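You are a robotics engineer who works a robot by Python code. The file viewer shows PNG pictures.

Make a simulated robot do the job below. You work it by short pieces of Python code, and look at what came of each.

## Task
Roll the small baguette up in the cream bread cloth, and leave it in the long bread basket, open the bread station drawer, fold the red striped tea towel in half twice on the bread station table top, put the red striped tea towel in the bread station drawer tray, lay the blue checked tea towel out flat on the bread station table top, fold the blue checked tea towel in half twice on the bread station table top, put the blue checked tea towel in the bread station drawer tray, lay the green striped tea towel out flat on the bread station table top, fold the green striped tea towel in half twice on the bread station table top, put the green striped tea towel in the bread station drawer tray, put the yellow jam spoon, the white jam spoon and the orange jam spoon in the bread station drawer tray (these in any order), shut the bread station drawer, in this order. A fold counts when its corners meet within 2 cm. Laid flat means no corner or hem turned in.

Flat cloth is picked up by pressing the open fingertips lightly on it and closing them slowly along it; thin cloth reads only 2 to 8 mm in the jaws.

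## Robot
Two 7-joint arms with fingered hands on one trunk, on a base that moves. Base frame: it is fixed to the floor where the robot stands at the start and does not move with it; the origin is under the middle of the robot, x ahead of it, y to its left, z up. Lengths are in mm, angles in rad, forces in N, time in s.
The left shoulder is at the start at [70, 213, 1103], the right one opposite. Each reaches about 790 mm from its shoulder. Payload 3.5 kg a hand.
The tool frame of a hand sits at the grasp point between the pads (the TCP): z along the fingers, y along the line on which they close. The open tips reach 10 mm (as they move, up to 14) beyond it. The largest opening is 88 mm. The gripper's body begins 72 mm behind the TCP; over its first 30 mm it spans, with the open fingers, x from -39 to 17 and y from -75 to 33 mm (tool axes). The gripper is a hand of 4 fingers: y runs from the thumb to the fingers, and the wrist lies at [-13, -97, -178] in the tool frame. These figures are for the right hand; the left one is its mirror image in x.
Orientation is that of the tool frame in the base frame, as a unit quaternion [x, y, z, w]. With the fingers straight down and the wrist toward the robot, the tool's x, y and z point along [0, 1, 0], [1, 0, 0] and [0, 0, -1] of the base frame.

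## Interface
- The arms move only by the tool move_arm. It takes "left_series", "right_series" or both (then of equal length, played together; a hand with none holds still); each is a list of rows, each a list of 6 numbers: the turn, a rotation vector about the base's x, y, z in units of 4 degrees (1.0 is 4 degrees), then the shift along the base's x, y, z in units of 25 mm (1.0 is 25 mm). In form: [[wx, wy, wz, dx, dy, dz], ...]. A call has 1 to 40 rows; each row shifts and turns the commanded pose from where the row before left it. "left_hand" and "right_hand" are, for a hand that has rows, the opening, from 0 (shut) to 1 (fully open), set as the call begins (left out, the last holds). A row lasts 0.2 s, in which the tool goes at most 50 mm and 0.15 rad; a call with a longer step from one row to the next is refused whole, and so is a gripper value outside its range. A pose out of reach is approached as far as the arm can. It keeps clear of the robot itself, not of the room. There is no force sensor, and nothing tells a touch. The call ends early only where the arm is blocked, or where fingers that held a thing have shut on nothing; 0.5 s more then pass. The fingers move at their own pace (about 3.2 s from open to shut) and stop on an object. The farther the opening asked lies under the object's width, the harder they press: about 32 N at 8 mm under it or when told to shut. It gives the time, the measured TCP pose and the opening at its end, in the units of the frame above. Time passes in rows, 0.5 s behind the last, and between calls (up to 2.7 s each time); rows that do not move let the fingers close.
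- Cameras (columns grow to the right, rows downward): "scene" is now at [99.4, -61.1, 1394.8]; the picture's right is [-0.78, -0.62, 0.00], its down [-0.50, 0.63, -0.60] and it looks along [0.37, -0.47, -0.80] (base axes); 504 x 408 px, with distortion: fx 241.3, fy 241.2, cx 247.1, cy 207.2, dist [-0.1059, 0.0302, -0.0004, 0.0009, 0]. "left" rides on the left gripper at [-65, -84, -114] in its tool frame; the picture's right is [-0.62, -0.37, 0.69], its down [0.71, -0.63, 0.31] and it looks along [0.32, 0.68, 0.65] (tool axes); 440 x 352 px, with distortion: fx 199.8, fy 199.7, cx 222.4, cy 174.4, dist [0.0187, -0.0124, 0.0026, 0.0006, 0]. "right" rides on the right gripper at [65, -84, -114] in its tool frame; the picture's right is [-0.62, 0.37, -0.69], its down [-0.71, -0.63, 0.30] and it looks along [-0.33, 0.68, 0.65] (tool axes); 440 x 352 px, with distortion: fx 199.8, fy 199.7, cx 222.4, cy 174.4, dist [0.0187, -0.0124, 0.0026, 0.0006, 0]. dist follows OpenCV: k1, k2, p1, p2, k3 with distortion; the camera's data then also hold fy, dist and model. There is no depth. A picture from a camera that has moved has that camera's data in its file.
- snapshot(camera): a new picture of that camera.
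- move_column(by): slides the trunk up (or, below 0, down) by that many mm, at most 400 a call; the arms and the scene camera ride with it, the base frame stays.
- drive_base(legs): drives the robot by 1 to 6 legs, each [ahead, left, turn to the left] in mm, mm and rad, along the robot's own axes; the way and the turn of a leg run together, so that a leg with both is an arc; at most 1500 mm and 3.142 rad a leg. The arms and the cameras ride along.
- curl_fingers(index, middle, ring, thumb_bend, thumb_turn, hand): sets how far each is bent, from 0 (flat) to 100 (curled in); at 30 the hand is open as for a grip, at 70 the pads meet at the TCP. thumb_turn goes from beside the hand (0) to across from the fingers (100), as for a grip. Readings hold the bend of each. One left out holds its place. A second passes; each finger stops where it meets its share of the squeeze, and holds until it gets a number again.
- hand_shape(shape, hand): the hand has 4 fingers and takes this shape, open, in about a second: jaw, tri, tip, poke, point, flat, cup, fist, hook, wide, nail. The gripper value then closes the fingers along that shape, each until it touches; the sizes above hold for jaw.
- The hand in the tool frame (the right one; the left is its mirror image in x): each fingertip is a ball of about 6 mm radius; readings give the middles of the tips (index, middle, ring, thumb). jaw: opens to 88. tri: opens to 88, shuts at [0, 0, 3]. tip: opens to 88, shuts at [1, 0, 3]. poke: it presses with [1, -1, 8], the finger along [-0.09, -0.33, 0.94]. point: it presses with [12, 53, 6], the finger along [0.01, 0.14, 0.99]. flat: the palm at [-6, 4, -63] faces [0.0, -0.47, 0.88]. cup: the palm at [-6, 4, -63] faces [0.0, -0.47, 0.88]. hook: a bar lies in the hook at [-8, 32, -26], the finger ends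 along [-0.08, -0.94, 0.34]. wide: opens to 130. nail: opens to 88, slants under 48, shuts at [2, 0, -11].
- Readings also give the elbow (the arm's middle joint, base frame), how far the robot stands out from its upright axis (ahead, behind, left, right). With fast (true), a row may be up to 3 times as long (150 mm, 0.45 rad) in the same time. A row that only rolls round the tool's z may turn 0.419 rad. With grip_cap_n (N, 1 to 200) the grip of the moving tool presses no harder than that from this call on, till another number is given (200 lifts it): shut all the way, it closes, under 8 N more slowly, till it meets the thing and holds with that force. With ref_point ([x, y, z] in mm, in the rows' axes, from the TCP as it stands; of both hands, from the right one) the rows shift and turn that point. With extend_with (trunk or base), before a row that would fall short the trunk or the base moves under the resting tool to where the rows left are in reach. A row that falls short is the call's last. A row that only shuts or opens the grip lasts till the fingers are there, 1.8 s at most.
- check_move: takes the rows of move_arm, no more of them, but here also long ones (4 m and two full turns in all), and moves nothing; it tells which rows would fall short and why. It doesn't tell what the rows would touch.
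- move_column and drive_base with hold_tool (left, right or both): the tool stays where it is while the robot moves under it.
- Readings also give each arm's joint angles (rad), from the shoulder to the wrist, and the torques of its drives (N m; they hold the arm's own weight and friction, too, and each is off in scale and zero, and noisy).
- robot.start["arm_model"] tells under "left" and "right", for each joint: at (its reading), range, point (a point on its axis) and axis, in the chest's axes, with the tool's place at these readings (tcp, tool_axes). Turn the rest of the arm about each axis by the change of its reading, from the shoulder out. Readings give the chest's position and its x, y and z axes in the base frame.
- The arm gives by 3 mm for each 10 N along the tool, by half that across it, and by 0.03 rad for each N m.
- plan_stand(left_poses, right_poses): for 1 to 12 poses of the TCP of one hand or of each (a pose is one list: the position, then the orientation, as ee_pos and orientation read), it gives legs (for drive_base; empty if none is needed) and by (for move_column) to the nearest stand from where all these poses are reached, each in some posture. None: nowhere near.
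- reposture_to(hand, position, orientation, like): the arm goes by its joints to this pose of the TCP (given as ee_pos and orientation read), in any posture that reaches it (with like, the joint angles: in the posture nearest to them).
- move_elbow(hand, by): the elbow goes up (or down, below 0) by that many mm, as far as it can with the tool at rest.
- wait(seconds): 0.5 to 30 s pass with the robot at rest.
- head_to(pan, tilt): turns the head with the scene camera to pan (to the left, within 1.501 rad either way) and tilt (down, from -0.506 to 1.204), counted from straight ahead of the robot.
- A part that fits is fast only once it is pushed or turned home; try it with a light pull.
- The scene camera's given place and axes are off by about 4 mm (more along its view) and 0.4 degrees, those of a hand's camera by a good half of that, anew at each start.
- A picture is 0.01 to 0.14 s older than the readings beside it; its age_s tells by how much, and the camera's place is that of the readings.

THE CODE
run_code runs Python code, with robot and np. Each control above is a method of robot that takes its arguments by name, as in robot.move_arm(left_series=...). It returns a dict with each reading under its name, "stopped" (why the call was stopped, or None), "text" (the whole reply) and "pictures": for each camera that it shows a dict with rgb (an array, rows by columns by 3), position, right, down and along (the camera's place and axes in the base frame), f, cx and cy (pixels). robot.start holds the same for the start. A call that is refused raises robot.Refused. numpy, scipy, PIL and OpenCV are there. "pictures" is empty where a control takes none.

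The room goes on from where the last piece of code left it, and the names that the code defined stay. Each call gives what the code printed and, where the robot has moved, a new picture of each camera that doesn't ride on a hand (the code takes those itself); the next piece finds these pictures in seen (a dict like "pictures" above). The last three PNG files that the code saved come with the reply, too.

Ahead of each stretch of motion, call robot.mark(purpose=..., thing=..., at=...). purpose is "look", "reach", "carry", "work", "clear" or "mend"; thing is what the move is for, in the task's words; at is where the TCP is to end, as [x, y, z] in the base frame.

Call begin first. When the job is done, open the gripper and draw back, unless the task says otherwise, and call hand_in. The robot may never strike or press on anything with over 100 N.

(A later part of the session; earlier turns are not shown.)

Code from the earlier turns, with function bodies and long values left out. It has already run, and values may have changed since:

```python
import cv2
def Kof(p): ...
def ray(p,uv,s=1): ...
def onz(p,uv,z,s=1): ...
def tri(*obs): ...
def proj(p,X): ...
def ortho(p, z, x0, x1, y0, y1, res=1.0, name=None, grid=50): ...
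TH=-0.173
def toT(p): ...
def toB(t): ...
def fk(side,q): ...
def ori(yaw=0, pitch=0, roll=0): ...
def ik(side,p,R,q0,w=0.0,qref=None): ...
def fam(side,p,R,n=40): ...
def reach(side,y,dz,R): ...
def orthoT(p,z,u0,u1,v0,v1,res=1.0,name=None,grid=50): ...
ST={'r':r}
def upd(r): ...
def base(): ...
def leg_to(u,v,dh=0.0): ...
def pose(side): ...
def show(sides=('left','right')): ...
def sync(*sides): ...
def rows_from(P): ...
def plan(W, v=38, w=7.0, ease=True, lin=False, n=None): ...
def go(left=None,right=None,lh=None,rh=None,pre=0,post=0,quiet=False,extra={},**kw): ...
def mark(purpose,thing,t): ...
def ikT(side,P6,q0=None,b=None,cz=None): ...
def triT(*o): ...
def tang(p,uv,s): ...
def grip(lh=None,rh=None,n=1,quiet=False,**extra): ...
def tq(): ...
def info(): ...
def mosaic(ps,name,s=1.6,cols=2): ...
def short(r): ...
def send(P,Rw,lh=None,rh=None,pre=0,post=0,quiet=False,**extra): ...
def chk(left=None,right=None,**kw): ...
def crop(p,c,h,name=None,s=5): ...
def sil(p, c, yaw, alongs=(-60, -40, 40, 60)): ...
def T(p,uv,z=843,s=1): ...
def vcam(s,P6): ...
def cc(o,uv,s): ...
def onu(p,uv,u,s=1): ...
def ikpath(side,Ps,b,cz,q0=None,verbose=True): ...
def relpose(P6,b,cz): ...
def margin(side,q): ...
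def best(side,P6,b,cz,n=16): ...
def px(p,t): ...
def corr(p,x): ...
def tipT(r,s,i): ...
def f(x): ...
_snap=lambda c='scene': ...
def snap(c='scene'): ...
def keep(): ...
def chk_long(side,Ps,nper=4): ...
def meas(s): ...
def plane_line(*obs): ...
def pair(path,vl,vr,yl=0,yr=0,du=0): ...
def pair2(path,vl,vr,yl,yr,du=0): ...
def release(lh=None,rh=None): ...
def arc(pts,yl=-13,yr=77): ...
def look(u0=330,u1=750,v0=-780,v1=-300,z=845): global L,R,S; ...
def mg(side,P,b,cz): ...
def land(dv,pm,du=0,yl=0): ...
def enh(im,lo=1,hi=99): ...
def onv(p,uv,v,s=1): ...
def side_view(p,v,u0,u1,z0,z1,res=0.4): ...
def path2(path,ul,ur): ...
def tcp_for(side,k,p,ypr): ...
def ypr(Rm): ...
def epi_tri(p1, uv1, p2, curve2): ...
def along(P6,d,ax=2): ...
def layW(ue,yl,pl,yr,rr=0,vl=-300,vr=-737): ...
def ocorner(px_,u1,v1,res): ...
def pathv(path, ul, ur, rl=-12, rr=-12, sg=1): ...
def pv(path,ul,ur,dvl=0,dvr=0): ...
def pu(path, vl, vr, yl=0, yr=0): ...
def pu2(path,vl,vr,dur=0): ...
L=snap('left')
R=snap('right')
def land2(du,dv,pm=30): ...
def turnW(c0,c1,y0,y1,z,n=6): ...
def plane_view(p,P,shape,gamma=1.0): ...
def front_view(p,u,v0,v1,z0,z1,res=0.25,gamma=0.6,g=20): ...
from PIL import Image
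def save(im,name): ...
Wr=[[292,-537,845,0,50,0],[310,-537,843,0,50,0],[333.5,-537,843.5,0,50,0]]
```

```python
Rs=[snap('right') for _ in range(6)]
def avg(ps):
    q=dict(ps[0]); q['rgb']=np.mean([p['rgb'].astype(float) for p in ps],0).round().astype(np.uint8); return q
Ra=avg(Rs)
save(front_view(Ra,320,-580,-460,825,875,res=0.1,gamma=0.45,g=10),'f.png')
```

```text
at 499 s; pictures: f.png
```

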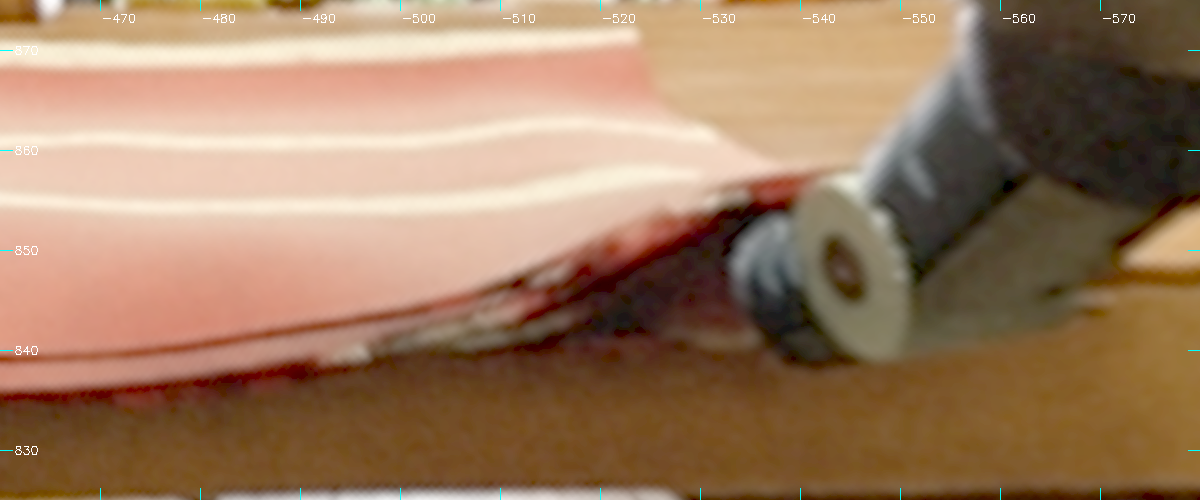

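```python
go(right=[[334,-537,869,0,50,0]],rh=0.0,n=3,post=4,extra=dict(grip_cap_n=22))
grip(rh=0.0)
look(260,520,-650,-280,845)
save(np.vstack([front_view(L,322,-600,-300,820,900),front_view(R,322,-600,-300,820,900)]),'f.png')
```

```text
t 503.4 stopped None base [-169.14 -448.41    0.01] chest z 1222.7
  right [ 335.1 -537.2  868.8] ypr [-0.2 49.8  0.1] gap 0.0 bend [67.0, 100.0, 100.0, 70.0, 100.0] elbow [ 194. -650. 1182.] q [ 1.52  0.01  0.35  1.83  0.    1.82 -0.35]
   err right [ 1.1 -0.2 -0.2 -0.2 -0.2  0.1]
t 503.7 stopped None base [-169.14 -448.41    0.01] chest z 1222.7
  right [ 335.1 -537.2  868.8] ypr [-0.2 49.8  0.1] gap 0.0 bend [67.0, 100.0, 100.0, 70.0, 100.0] elbow [ 194. -650. 1182.] q [ 1.52  0.01  0.35  1.83  0.    1.82 -0.35]
   tips [[1.0, 4.7, 4.5], [-6.9, -1.9, -49.5], [-21.5, -3.3, -54.0], [-1.1, -4.5, 3.5]] err [ 1.1 -0.2 -0.2 -0.2 -0.2  0.1]
at 504 s; pictures: scene, m.png, o1.png, f.png
```

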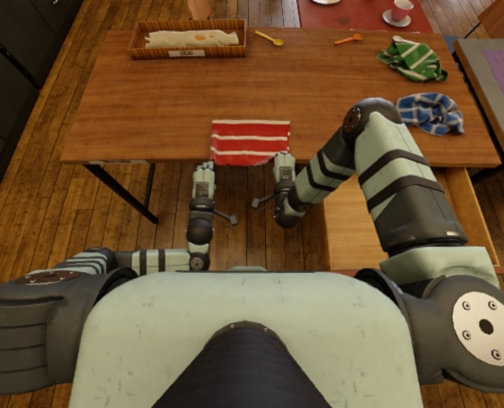

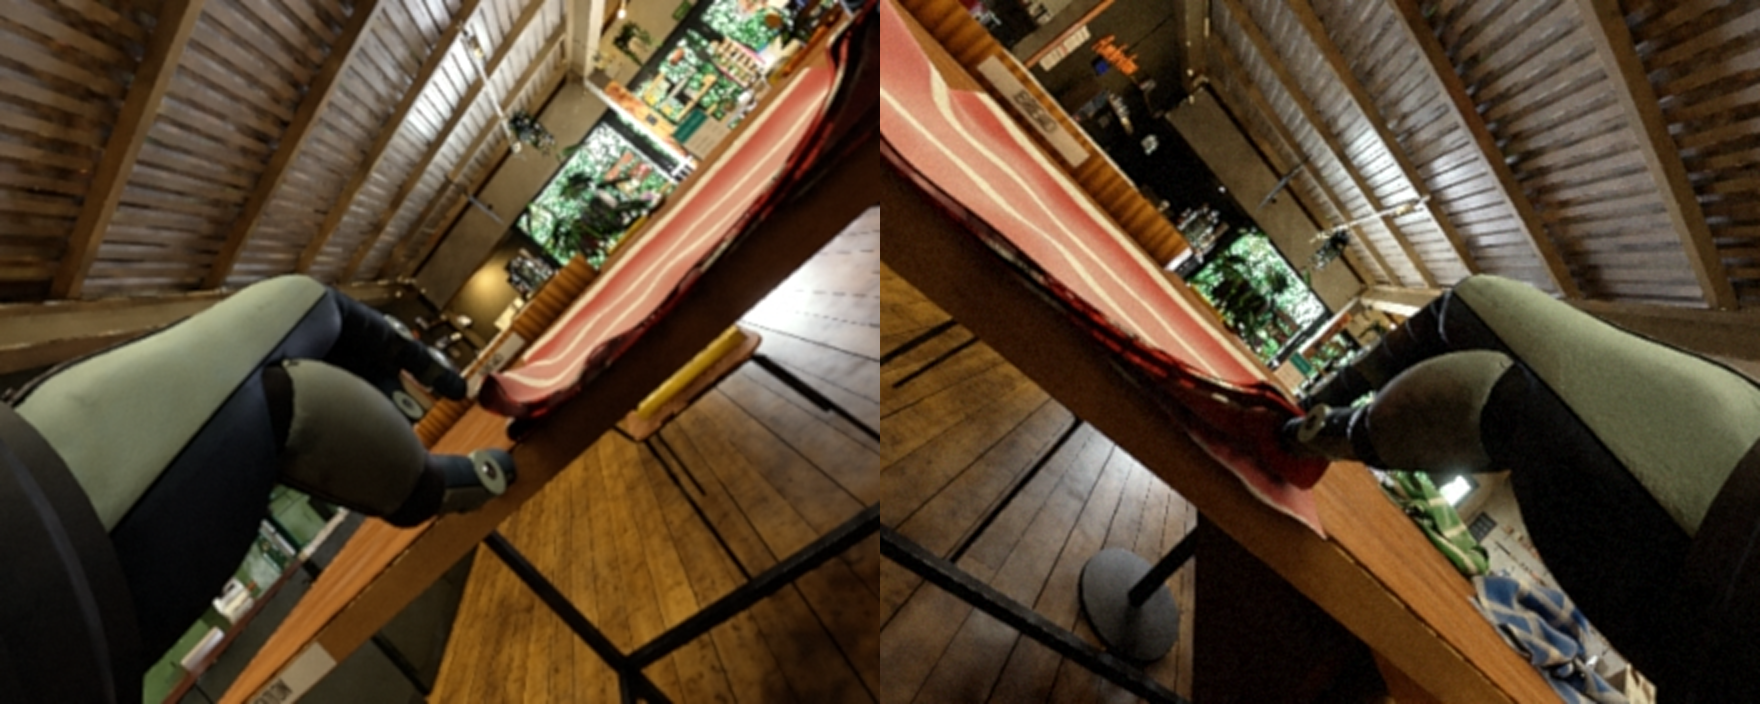

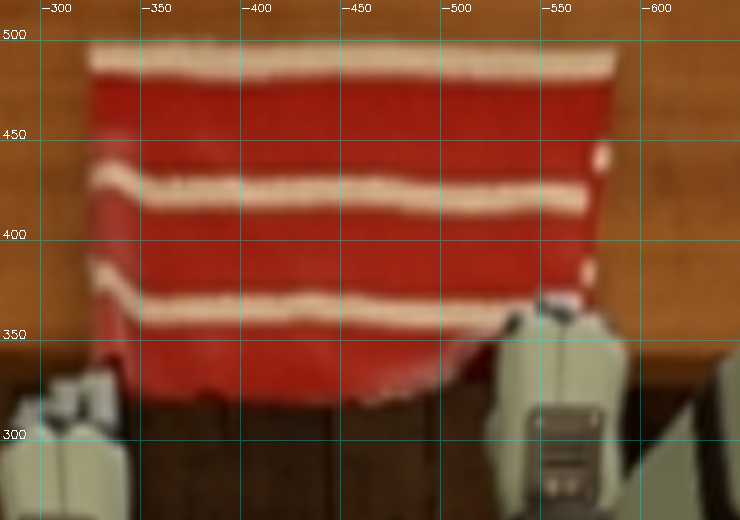

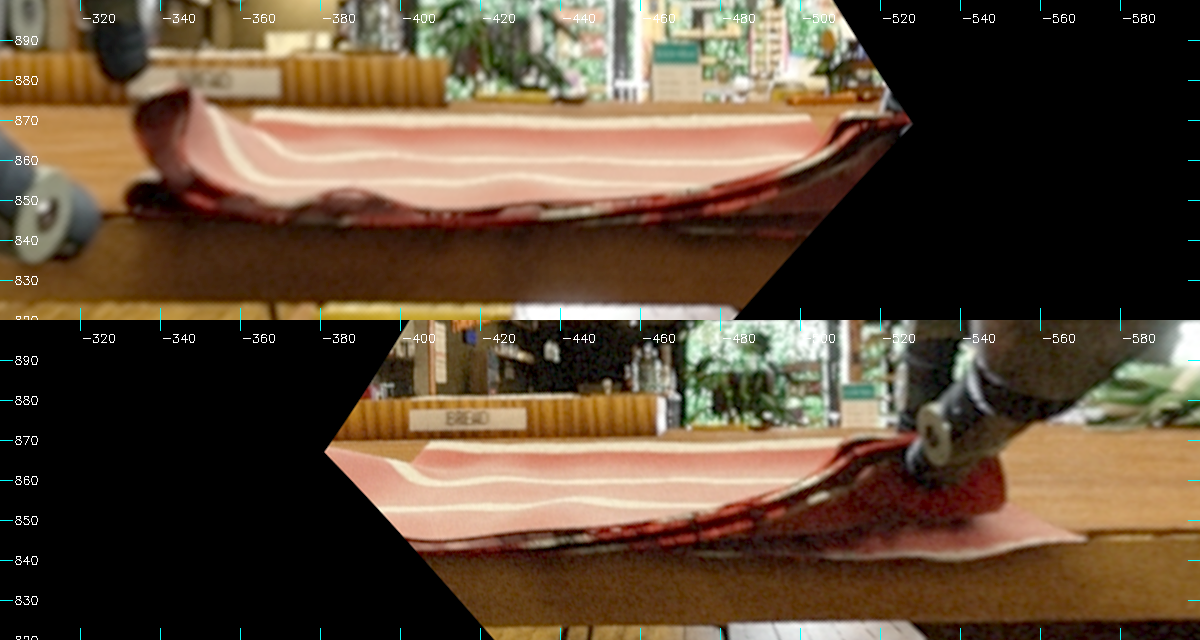

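```python
Ra=avg([snap('right') for _ in range(6)]); La=avg([snap('left') for _ in range(6)])
a=front_view(Ra,330,-585,-465,835,890,res=0.1,gamma=0.45,g=10)
b=front_view(La,325,-430,-310,835,890,res=0.1,gamma=0.45,g=10)
save(np.vstack([a,b]),'f.png')
```

```text
at 504 s; pictures: f.png
```

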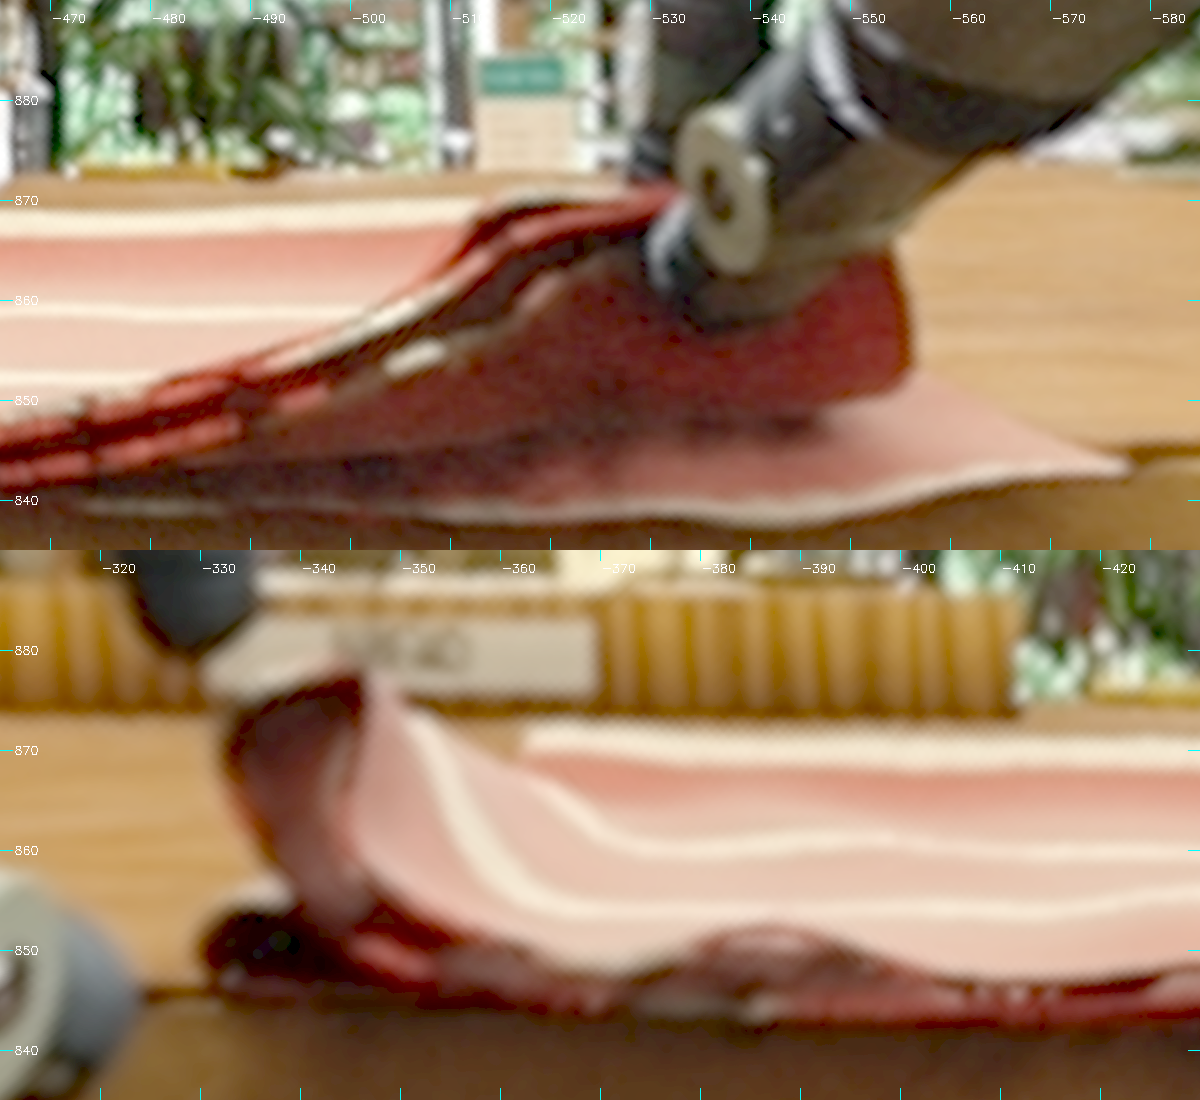

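```python
mark('work','red striped tea towel',[350,-534,900])
go(right=[[350,-534,900,0,45,0]],v=15)
look(260,520,-650,-280,845)
Ra=avg([snap('right') for _ in range(4)]); La=avg([snap('left') for _ in range(4)])
save(np.vstack([front_view(La,330,-600,-300,820,920,gamma=0.5),front_view(Ra,330,-600,-300,820,920,gamma=0.5)]),'f.png')
```

```text
t 504.9 stopped None base [-169.14 -448.41    0.01] chest z 1222.7
  right [ 351.2 -534.5  900. ] ypr [-0.1 45.2 -0.1] gap 0.0 bend [67.0, 100.0, 100.0, 70.0, 100.0] elbow [ 196. -677. 1219.] q [ 1.65  0.11  0.45  1.92  0.01  1.69 -0.45]
   err right [ 1.2 -0.5  0.  -0.1  0.2 -0.1]
at 505 s; pictures: scene, m.png, o1.png, f.png
```

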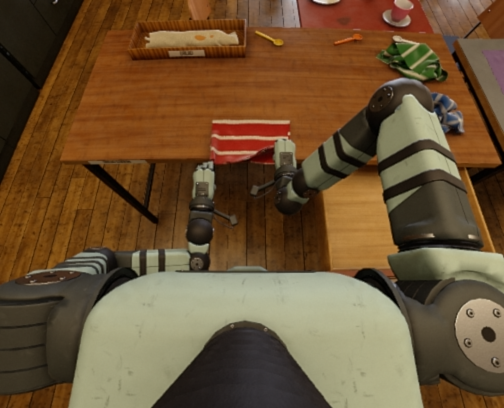

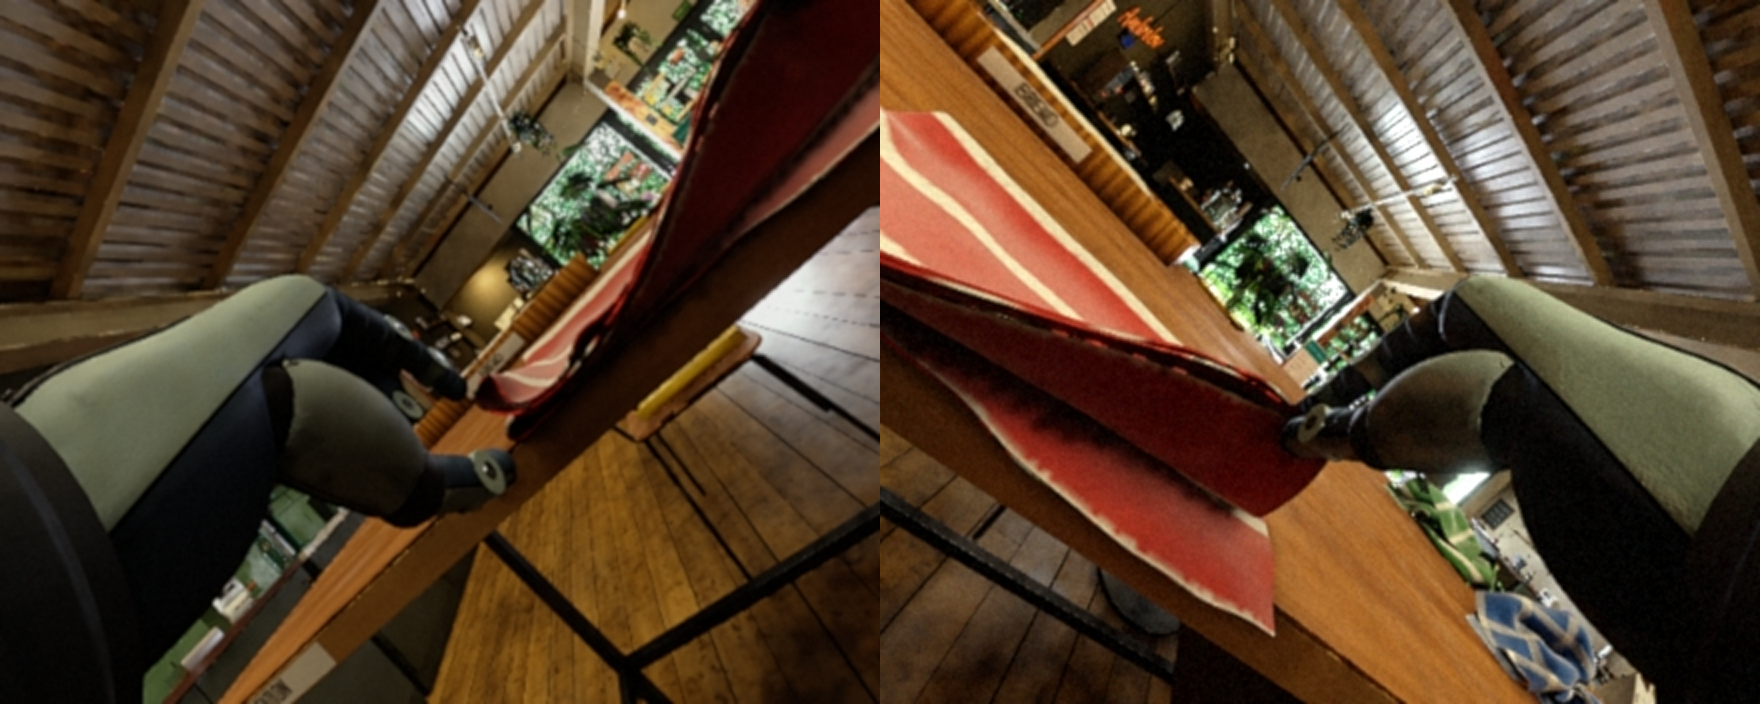

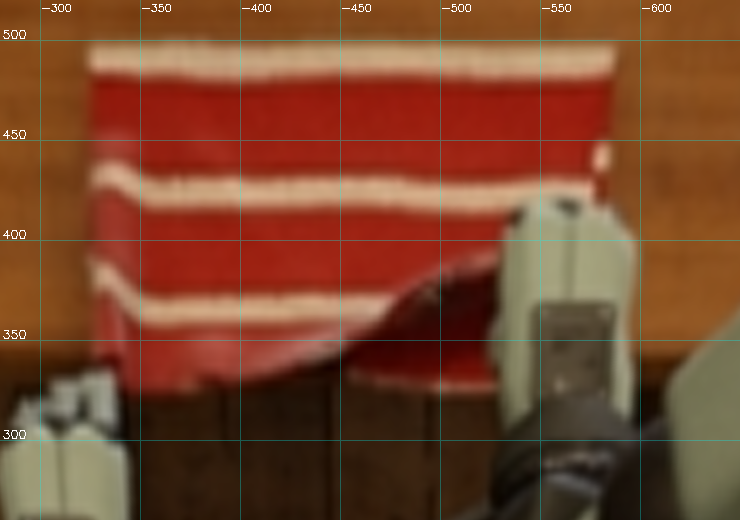

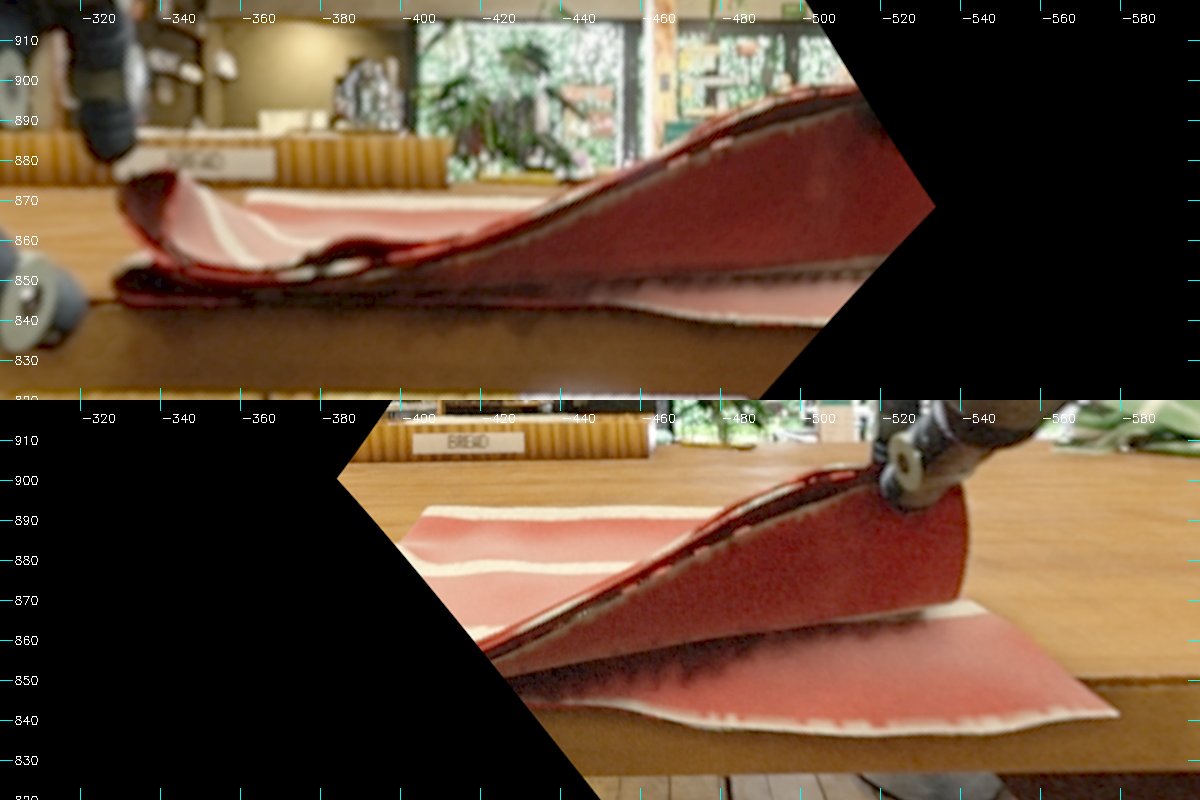

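```python
mark('mend','red striped tea towel',[329,-537,874])
go(right=[[333,-537,874,0,50,0]],v=15,quiet=True)
go(right=[[329,-537,874,0,50,0]],rh=0.5,n=3,post=3)
def fv(side='right',u=320,v0=-585,v1=-465,z0=825,z1=880,res=0.1,n=4,gamma=0.45):
    return front_view(avg([snap(side) for _ in range(n)]),u,v0,v1,z0,z1,res=res,gamma=gamma,g=10)
save(fv(),'f.png')
```

```text
t 508.0 stopped None base [-169.14 -448.41    0.01] chest z 1222.7
  right [ 330.  -536.8  873.4] ypr [-0.  49.6  0. ] gap 44.1 bend [50.0, 93.0, 95.0, 50.0, 100.0] elbow [ 194. -651. 1185.] q [ 1.53  0.02  0.36  1.86  0.    1.84 -0.35]
   err right [ 1.   0.2 -0.6 -0.  -0.4  0. ]
at 508 s; pictures: scene, f.png
```

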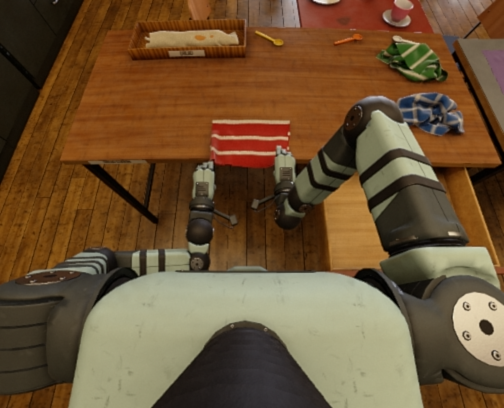

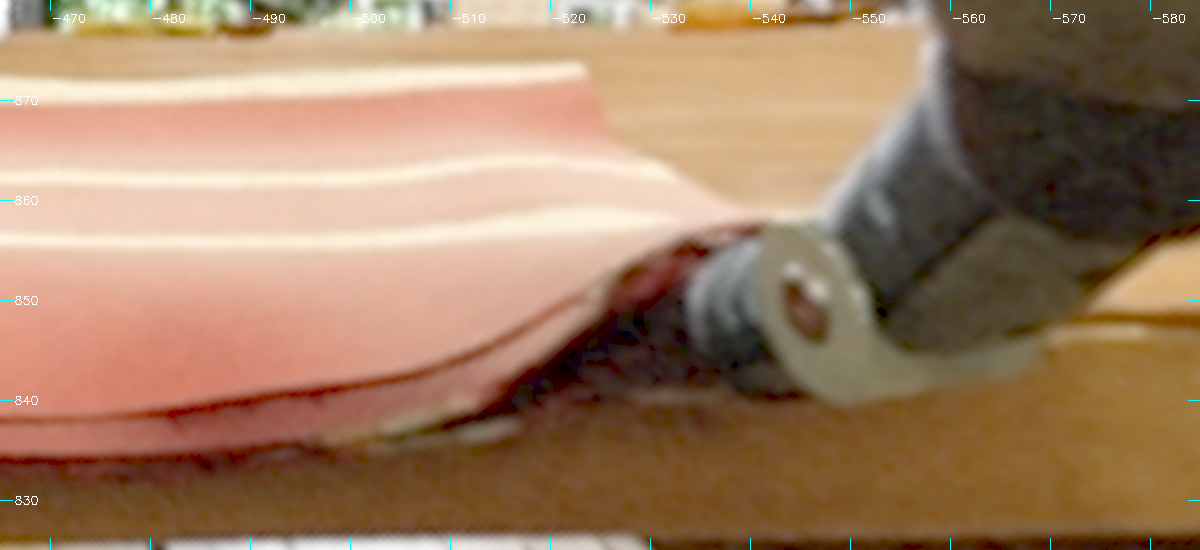

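```python
go(right=[[328,-537,880,0,50,0]],v=4,quiet=True)
show(['right'])
save(fv(),'f.png')
S=snap(); orthoT(S,845,280,400,-620,-440,0.25,'o1.png',20);
```

```text
t 508.8 stopped None base [-169.14 -448.41    0.01] chest z 1222.7
  right [ 329.  -537.3  879.1] ypr [-0.  49.6  0. ] gap 44.1 bend [50.0, 93.0, 95.0, 50.0, 100.0] elbow [ 195. -653. 1190.] q [ 1.55  0.02  0.36  1.88  0.    1.84 -0.36]
at 509 s; pictures: scene, f.png, o1.png
```

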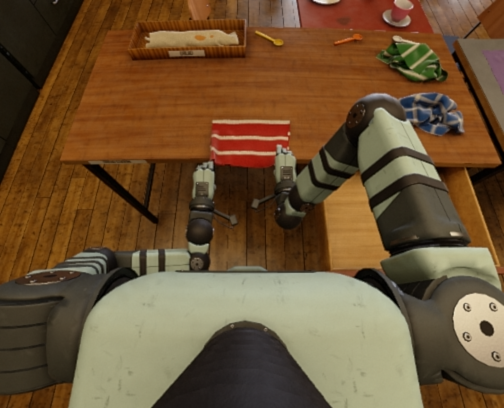

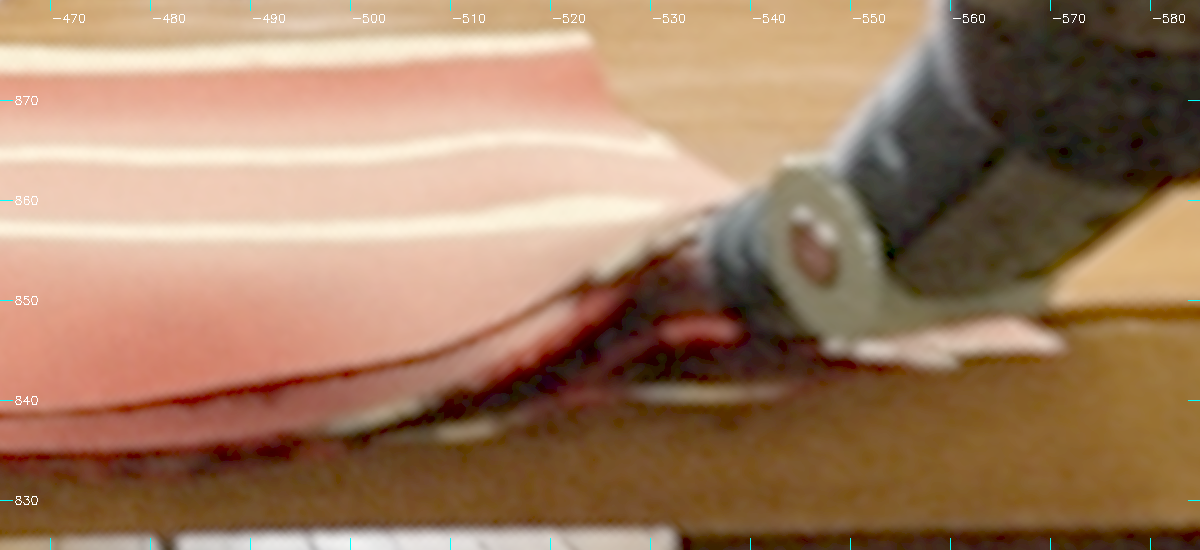

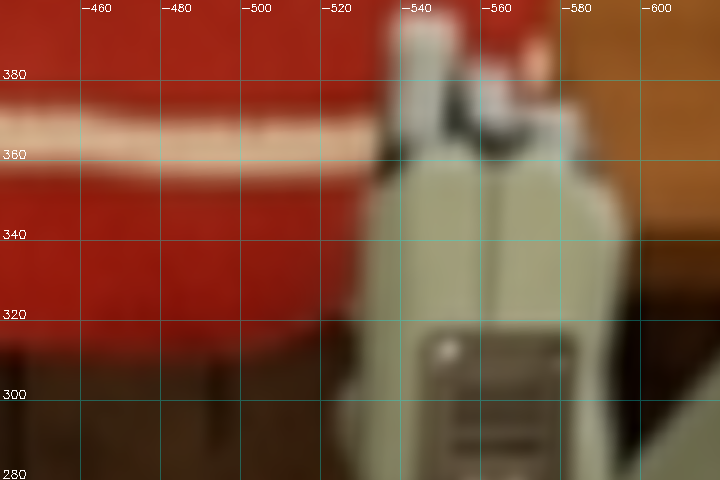

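```python
go(right=[[339,-537,877.5,0,50,0]],v=4,quiet=True)
show(['right'])
save(fv(u=322),'f.png')
S=snap(); orthoT(S,845,280,400,-620,-440,0.25,'o1.png',20);
```

```text
t 509.9 stopped None base [-169.14 -448.41    0.01] chest z 1222.7
  right [ 339.3 -537.   876.9] ypr [-0.  49.6  0. ] gap 44.1 bend [50.0, 93.0, 95.0, 50.0, 100.0] elbow [ 195. -653. 1190.] q [ 1.55  0.02  0.36  1.85  0.    1.81 -0.36]
at 510 s; pictures: scene, f.png, o1.png
```

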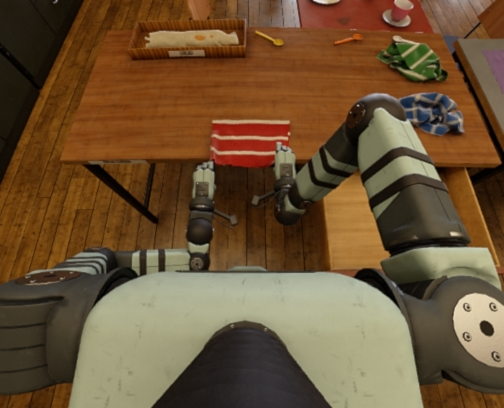

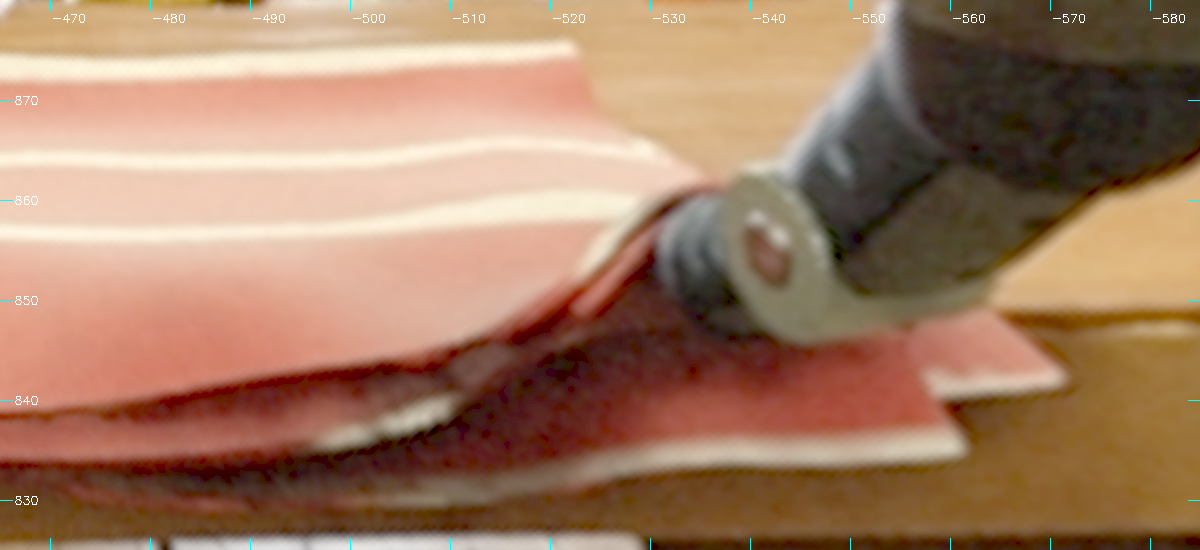

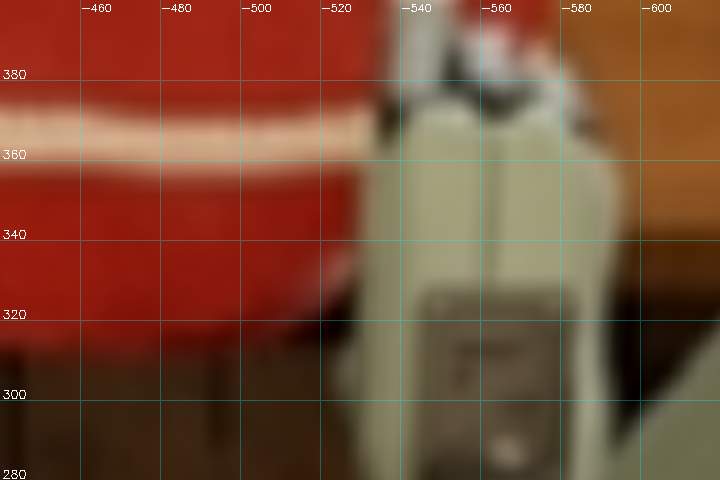

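```python
mark('mend','red striped tea towel',[334,-537,870])
W=[[322,-537,874,0,50,0],[314,-537,862,0,50,0],[314,-537,845,0,50,0],[322,-537,842,0,50,0],[333,-537,843,0,50,0]]
go(right=W,v=15)
a=fv(u=318,z0=815,z1=865)
S=snap(); orthoT(S,838,280,400,-620,-440,0.25,'o1.png',20);
go(right=[[333,-537,869,0,50,0]],v=12)
save(np.vstack([a,fv(u=318,z0=825,z1=875)]),'f.png')
```

```text
t 511.4 stopped None base [-169.14 -448.41    0.01] chest z 1222.7
  right [ 333.9 -536.9  842.1] ypr [-0.1 49.7 -0. ] gap 44.1 bend [50.0, 93.0, 95.0, 50.0, 100.0] elbow [ 190. -643. 1159.] q [ 1.44 -0.01  0.32  1.74  0.    1.81 -0.32]
   err right [ 0.9  0.1 -0.9 -0.1 -0.3 -0. ]
t 512.6 stopped None base [-169.14 -448.41    0.01] chest z 1222.7
  right [ 333.7 -537.2  868.8] ypr [-0.1 49.6  0.1] gap 44.1 bend [50.0, 93.0, 95.0, 50.0, 100.0] elbow [ 194. -650. 1182.] q [ 1.52  0.01  0.35  1.84  0.01  1.82 -0.35]
   err right [ 0.7 -0.2 -0.2 -0.1 -0.4  0.1]
at 513 s; pictures: scene, o1.png, f.png
```

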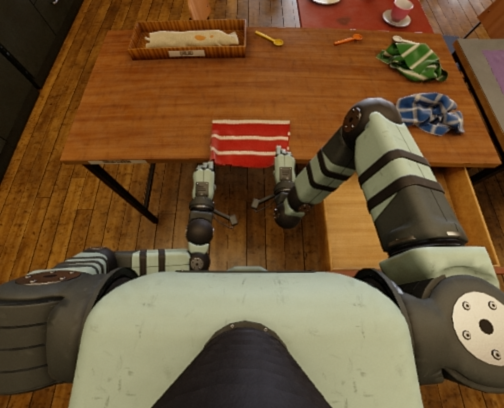

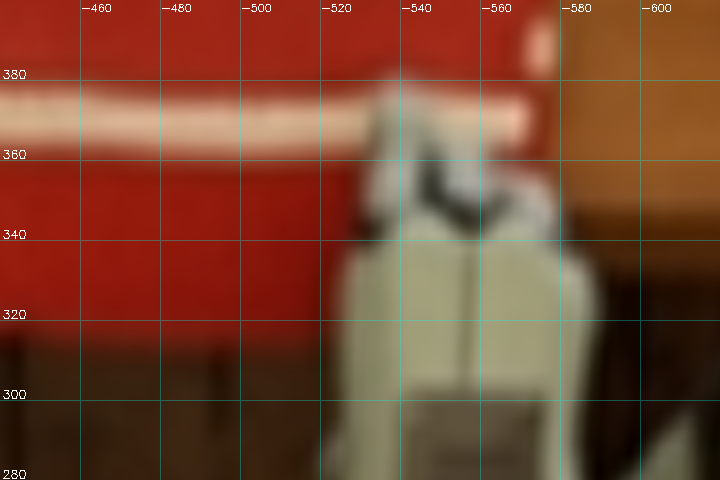

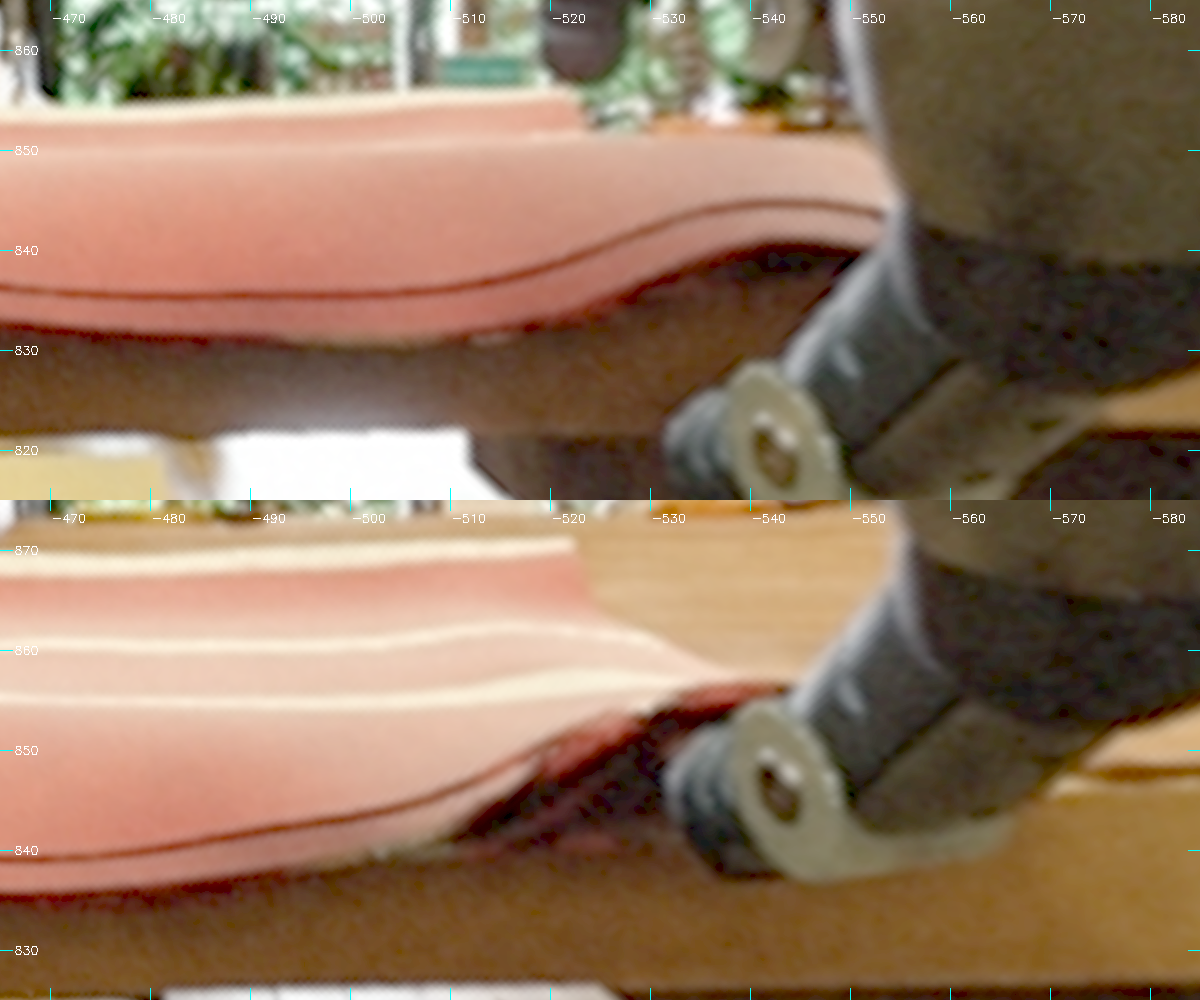

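```python
go(right=[[328,-537,862,0,50,0]],rh=0.0,n=8,post=2,extra=dict(grip_cap_n=22))
print(ST['r']['right_fingertips'])
a=fv(u=325,z0=830,z1=880)
go(right=[[345,-535,892,0,46,0]],v=15)
save(np.vstack([a,fv(u=335,z0=830,z1=905)]),'f.png')
```

```text
t 517.4 stopped None base [-169.14 -448.41    0.01] chest z 1222.7
  right [ 328.6 -537.4  861.6] ypr [-0.1 49.6  0.1] gap 0.0 bend [69.0, 100.0, 100.0, 70.0, 100.0] elbow [ 192. -648. 1175.] q [ 1.5   0.    0.34  1.82  0.    1.84 -0.34]
   err right [ 0.6 -0.4 -0.4 -0.1 -0.4  0.1]
[[0.7, 3.0, 4.0], [-7.1, -2.6, -49.2], [-21.0, -4.4, -54.7], [0.1, -8.1, 3.5]]
t 518.7 stopped None base [-169.14 -448.41    0.01] chest z 1222.7
  right [ 345.9 -535.1  891.3] ypr [-0.1 45.7 -0.1] gap 0.0 bend [69.0, 100.0, 100.0, 70.0, 100.0] elbow [ 196. -671. 1211.] q [ 1.62  0.09  0.43  1.91  0.01  1.72 -0.42]
   err right [ 0.9 -0.1 -0.7 -0.1 -0.3 -0.1]
at 519 s; pictures: scene, f.png
```

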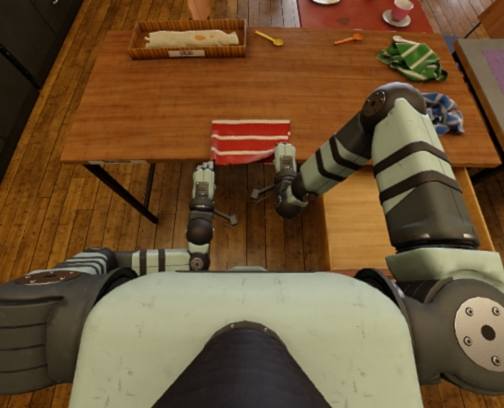

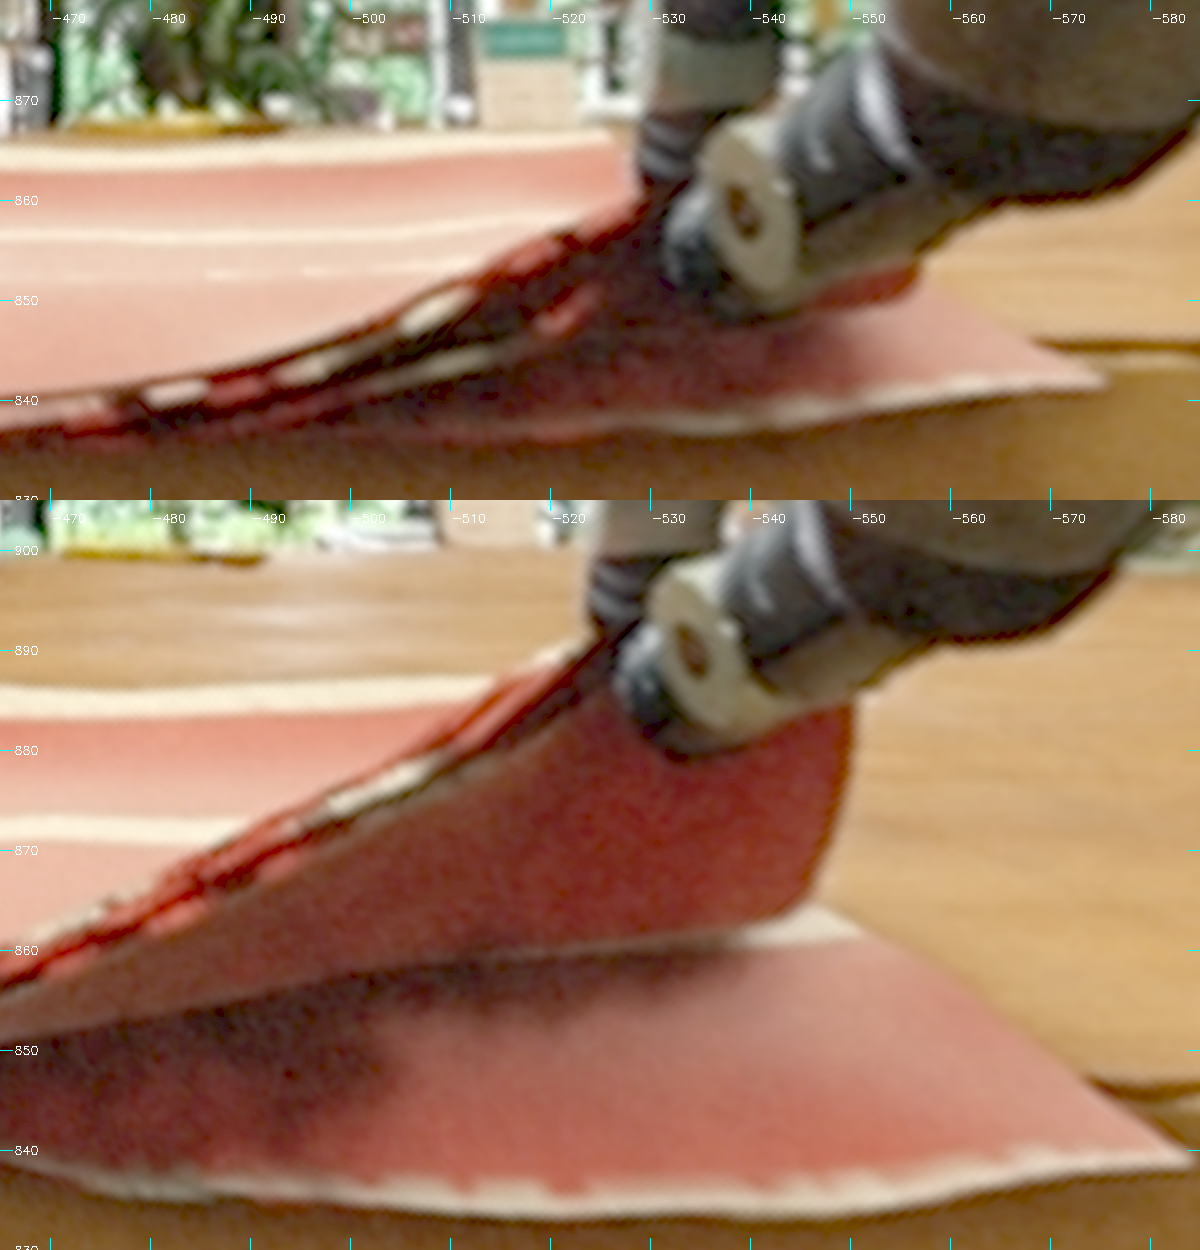

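```python
mark('work','red striped tea towel',[410,-495,962])
W=[[375,-518,935,5,38,0],[410,-495,962,10,28,0]]
if chk(right=W,v=15):
    go(right=W,v=15)
look(280,560,-650,-280,845)
```

```text
8 rows: every row is in reach
t 520.9 stopped None base [-169.14 -448.41    0.01] chest z 1222.5
  right [ 410.8 -495.1  961.2] ypr [10.  27.8  0.2] gap 0.0 bend [77.0, 100.0, 100.0, 78.0, 100.0] elbow [ 179. -748. 1265.] q [ 1.79  0.39  0.88  1.87  0.36  1.02 -0.64]
   err right [ 0.8 -0.1 -0.8 -0.  -0.2  0.2]
at 522 s; pictures: scene, m.png, o1.png
```

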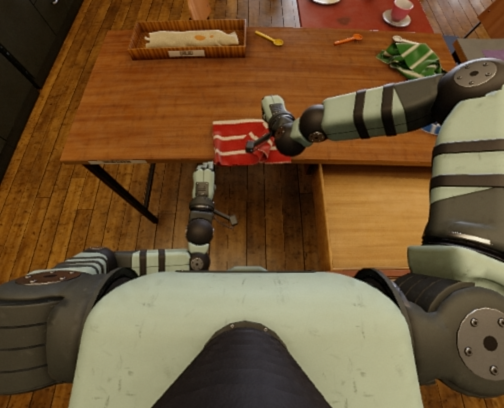

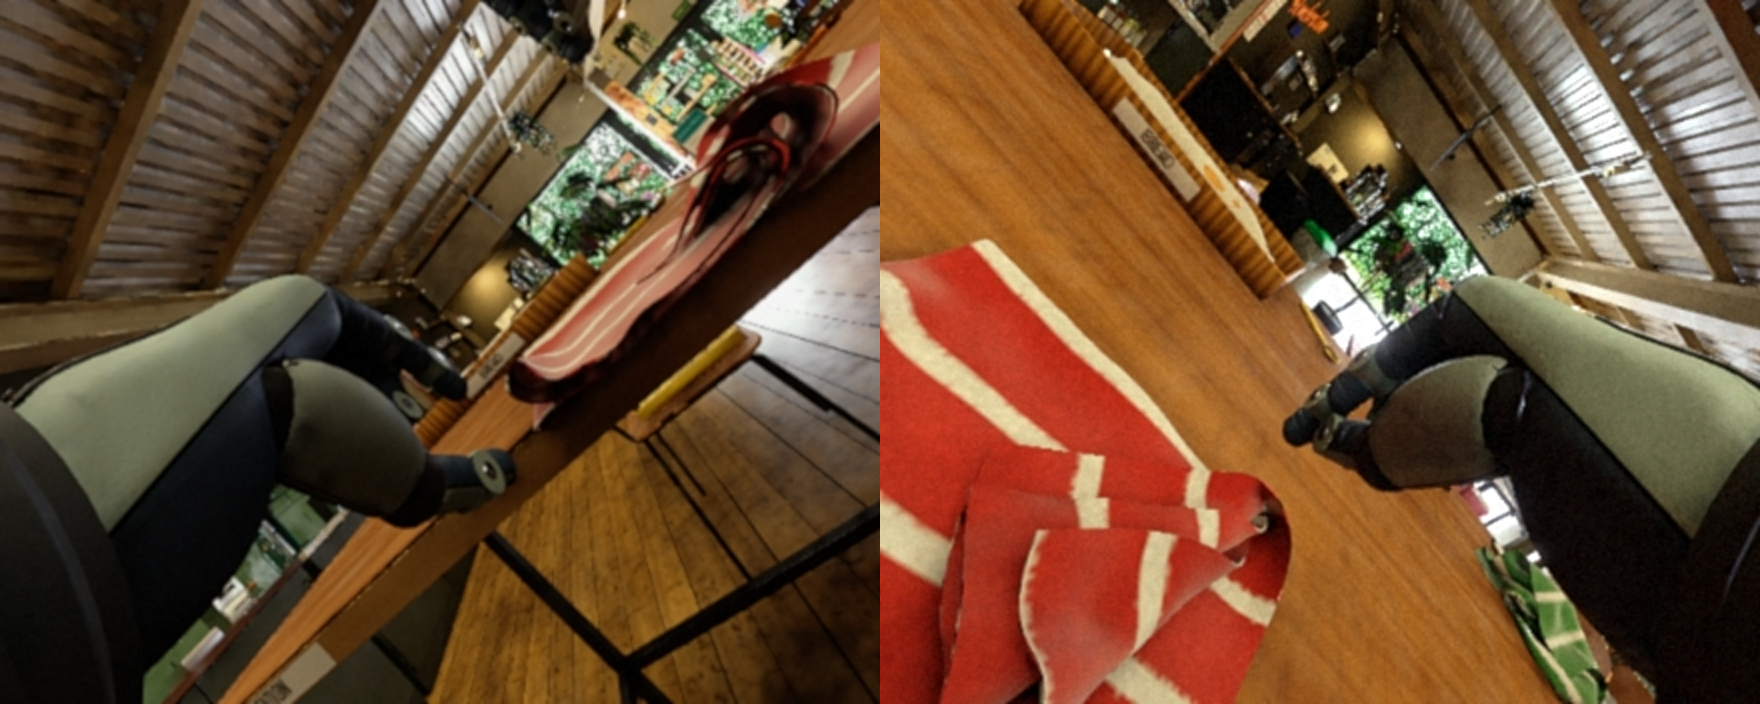

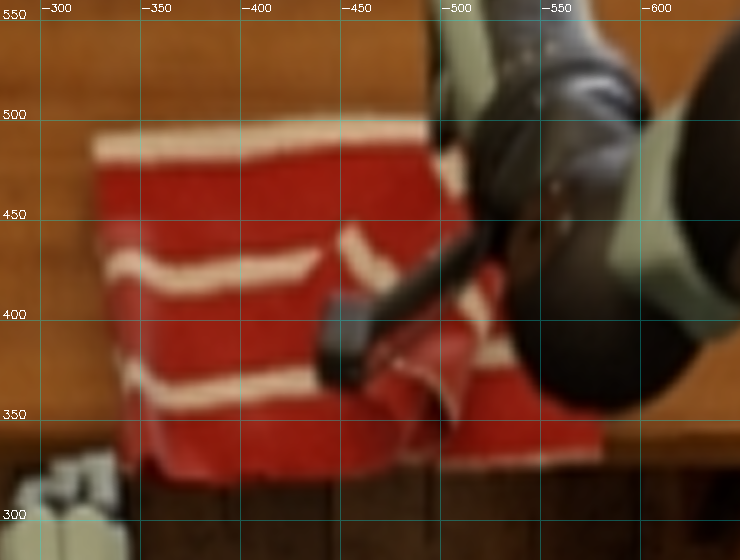

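```python
Ra=avg([snap('right') for _ in range(4)]); La=avg([snap('left') for _ in range(4)]); Sa=avg([snap() for _ in range(4)])
print(toT(Ra['position']),toT(La['position']),toT(Sa['position']))
save(front_view(La,370,-600,-320,820,910,res=0.22,gamma=0.5),'f.png')
orthoT(Ra,862,320,520,-620,-360,0.25,'o1.png',20);
orthoT(Sa,862,320,520,-620,-360,0.25,'o2.png',20);
```

```text
[ 274.65 -454.   1022.8 ] [ 144.39 -403.37  881.8 ] [ -66.08 -446.59 1494.18]
at 522 s; pictures: f.png, o1.png, o2.png
```

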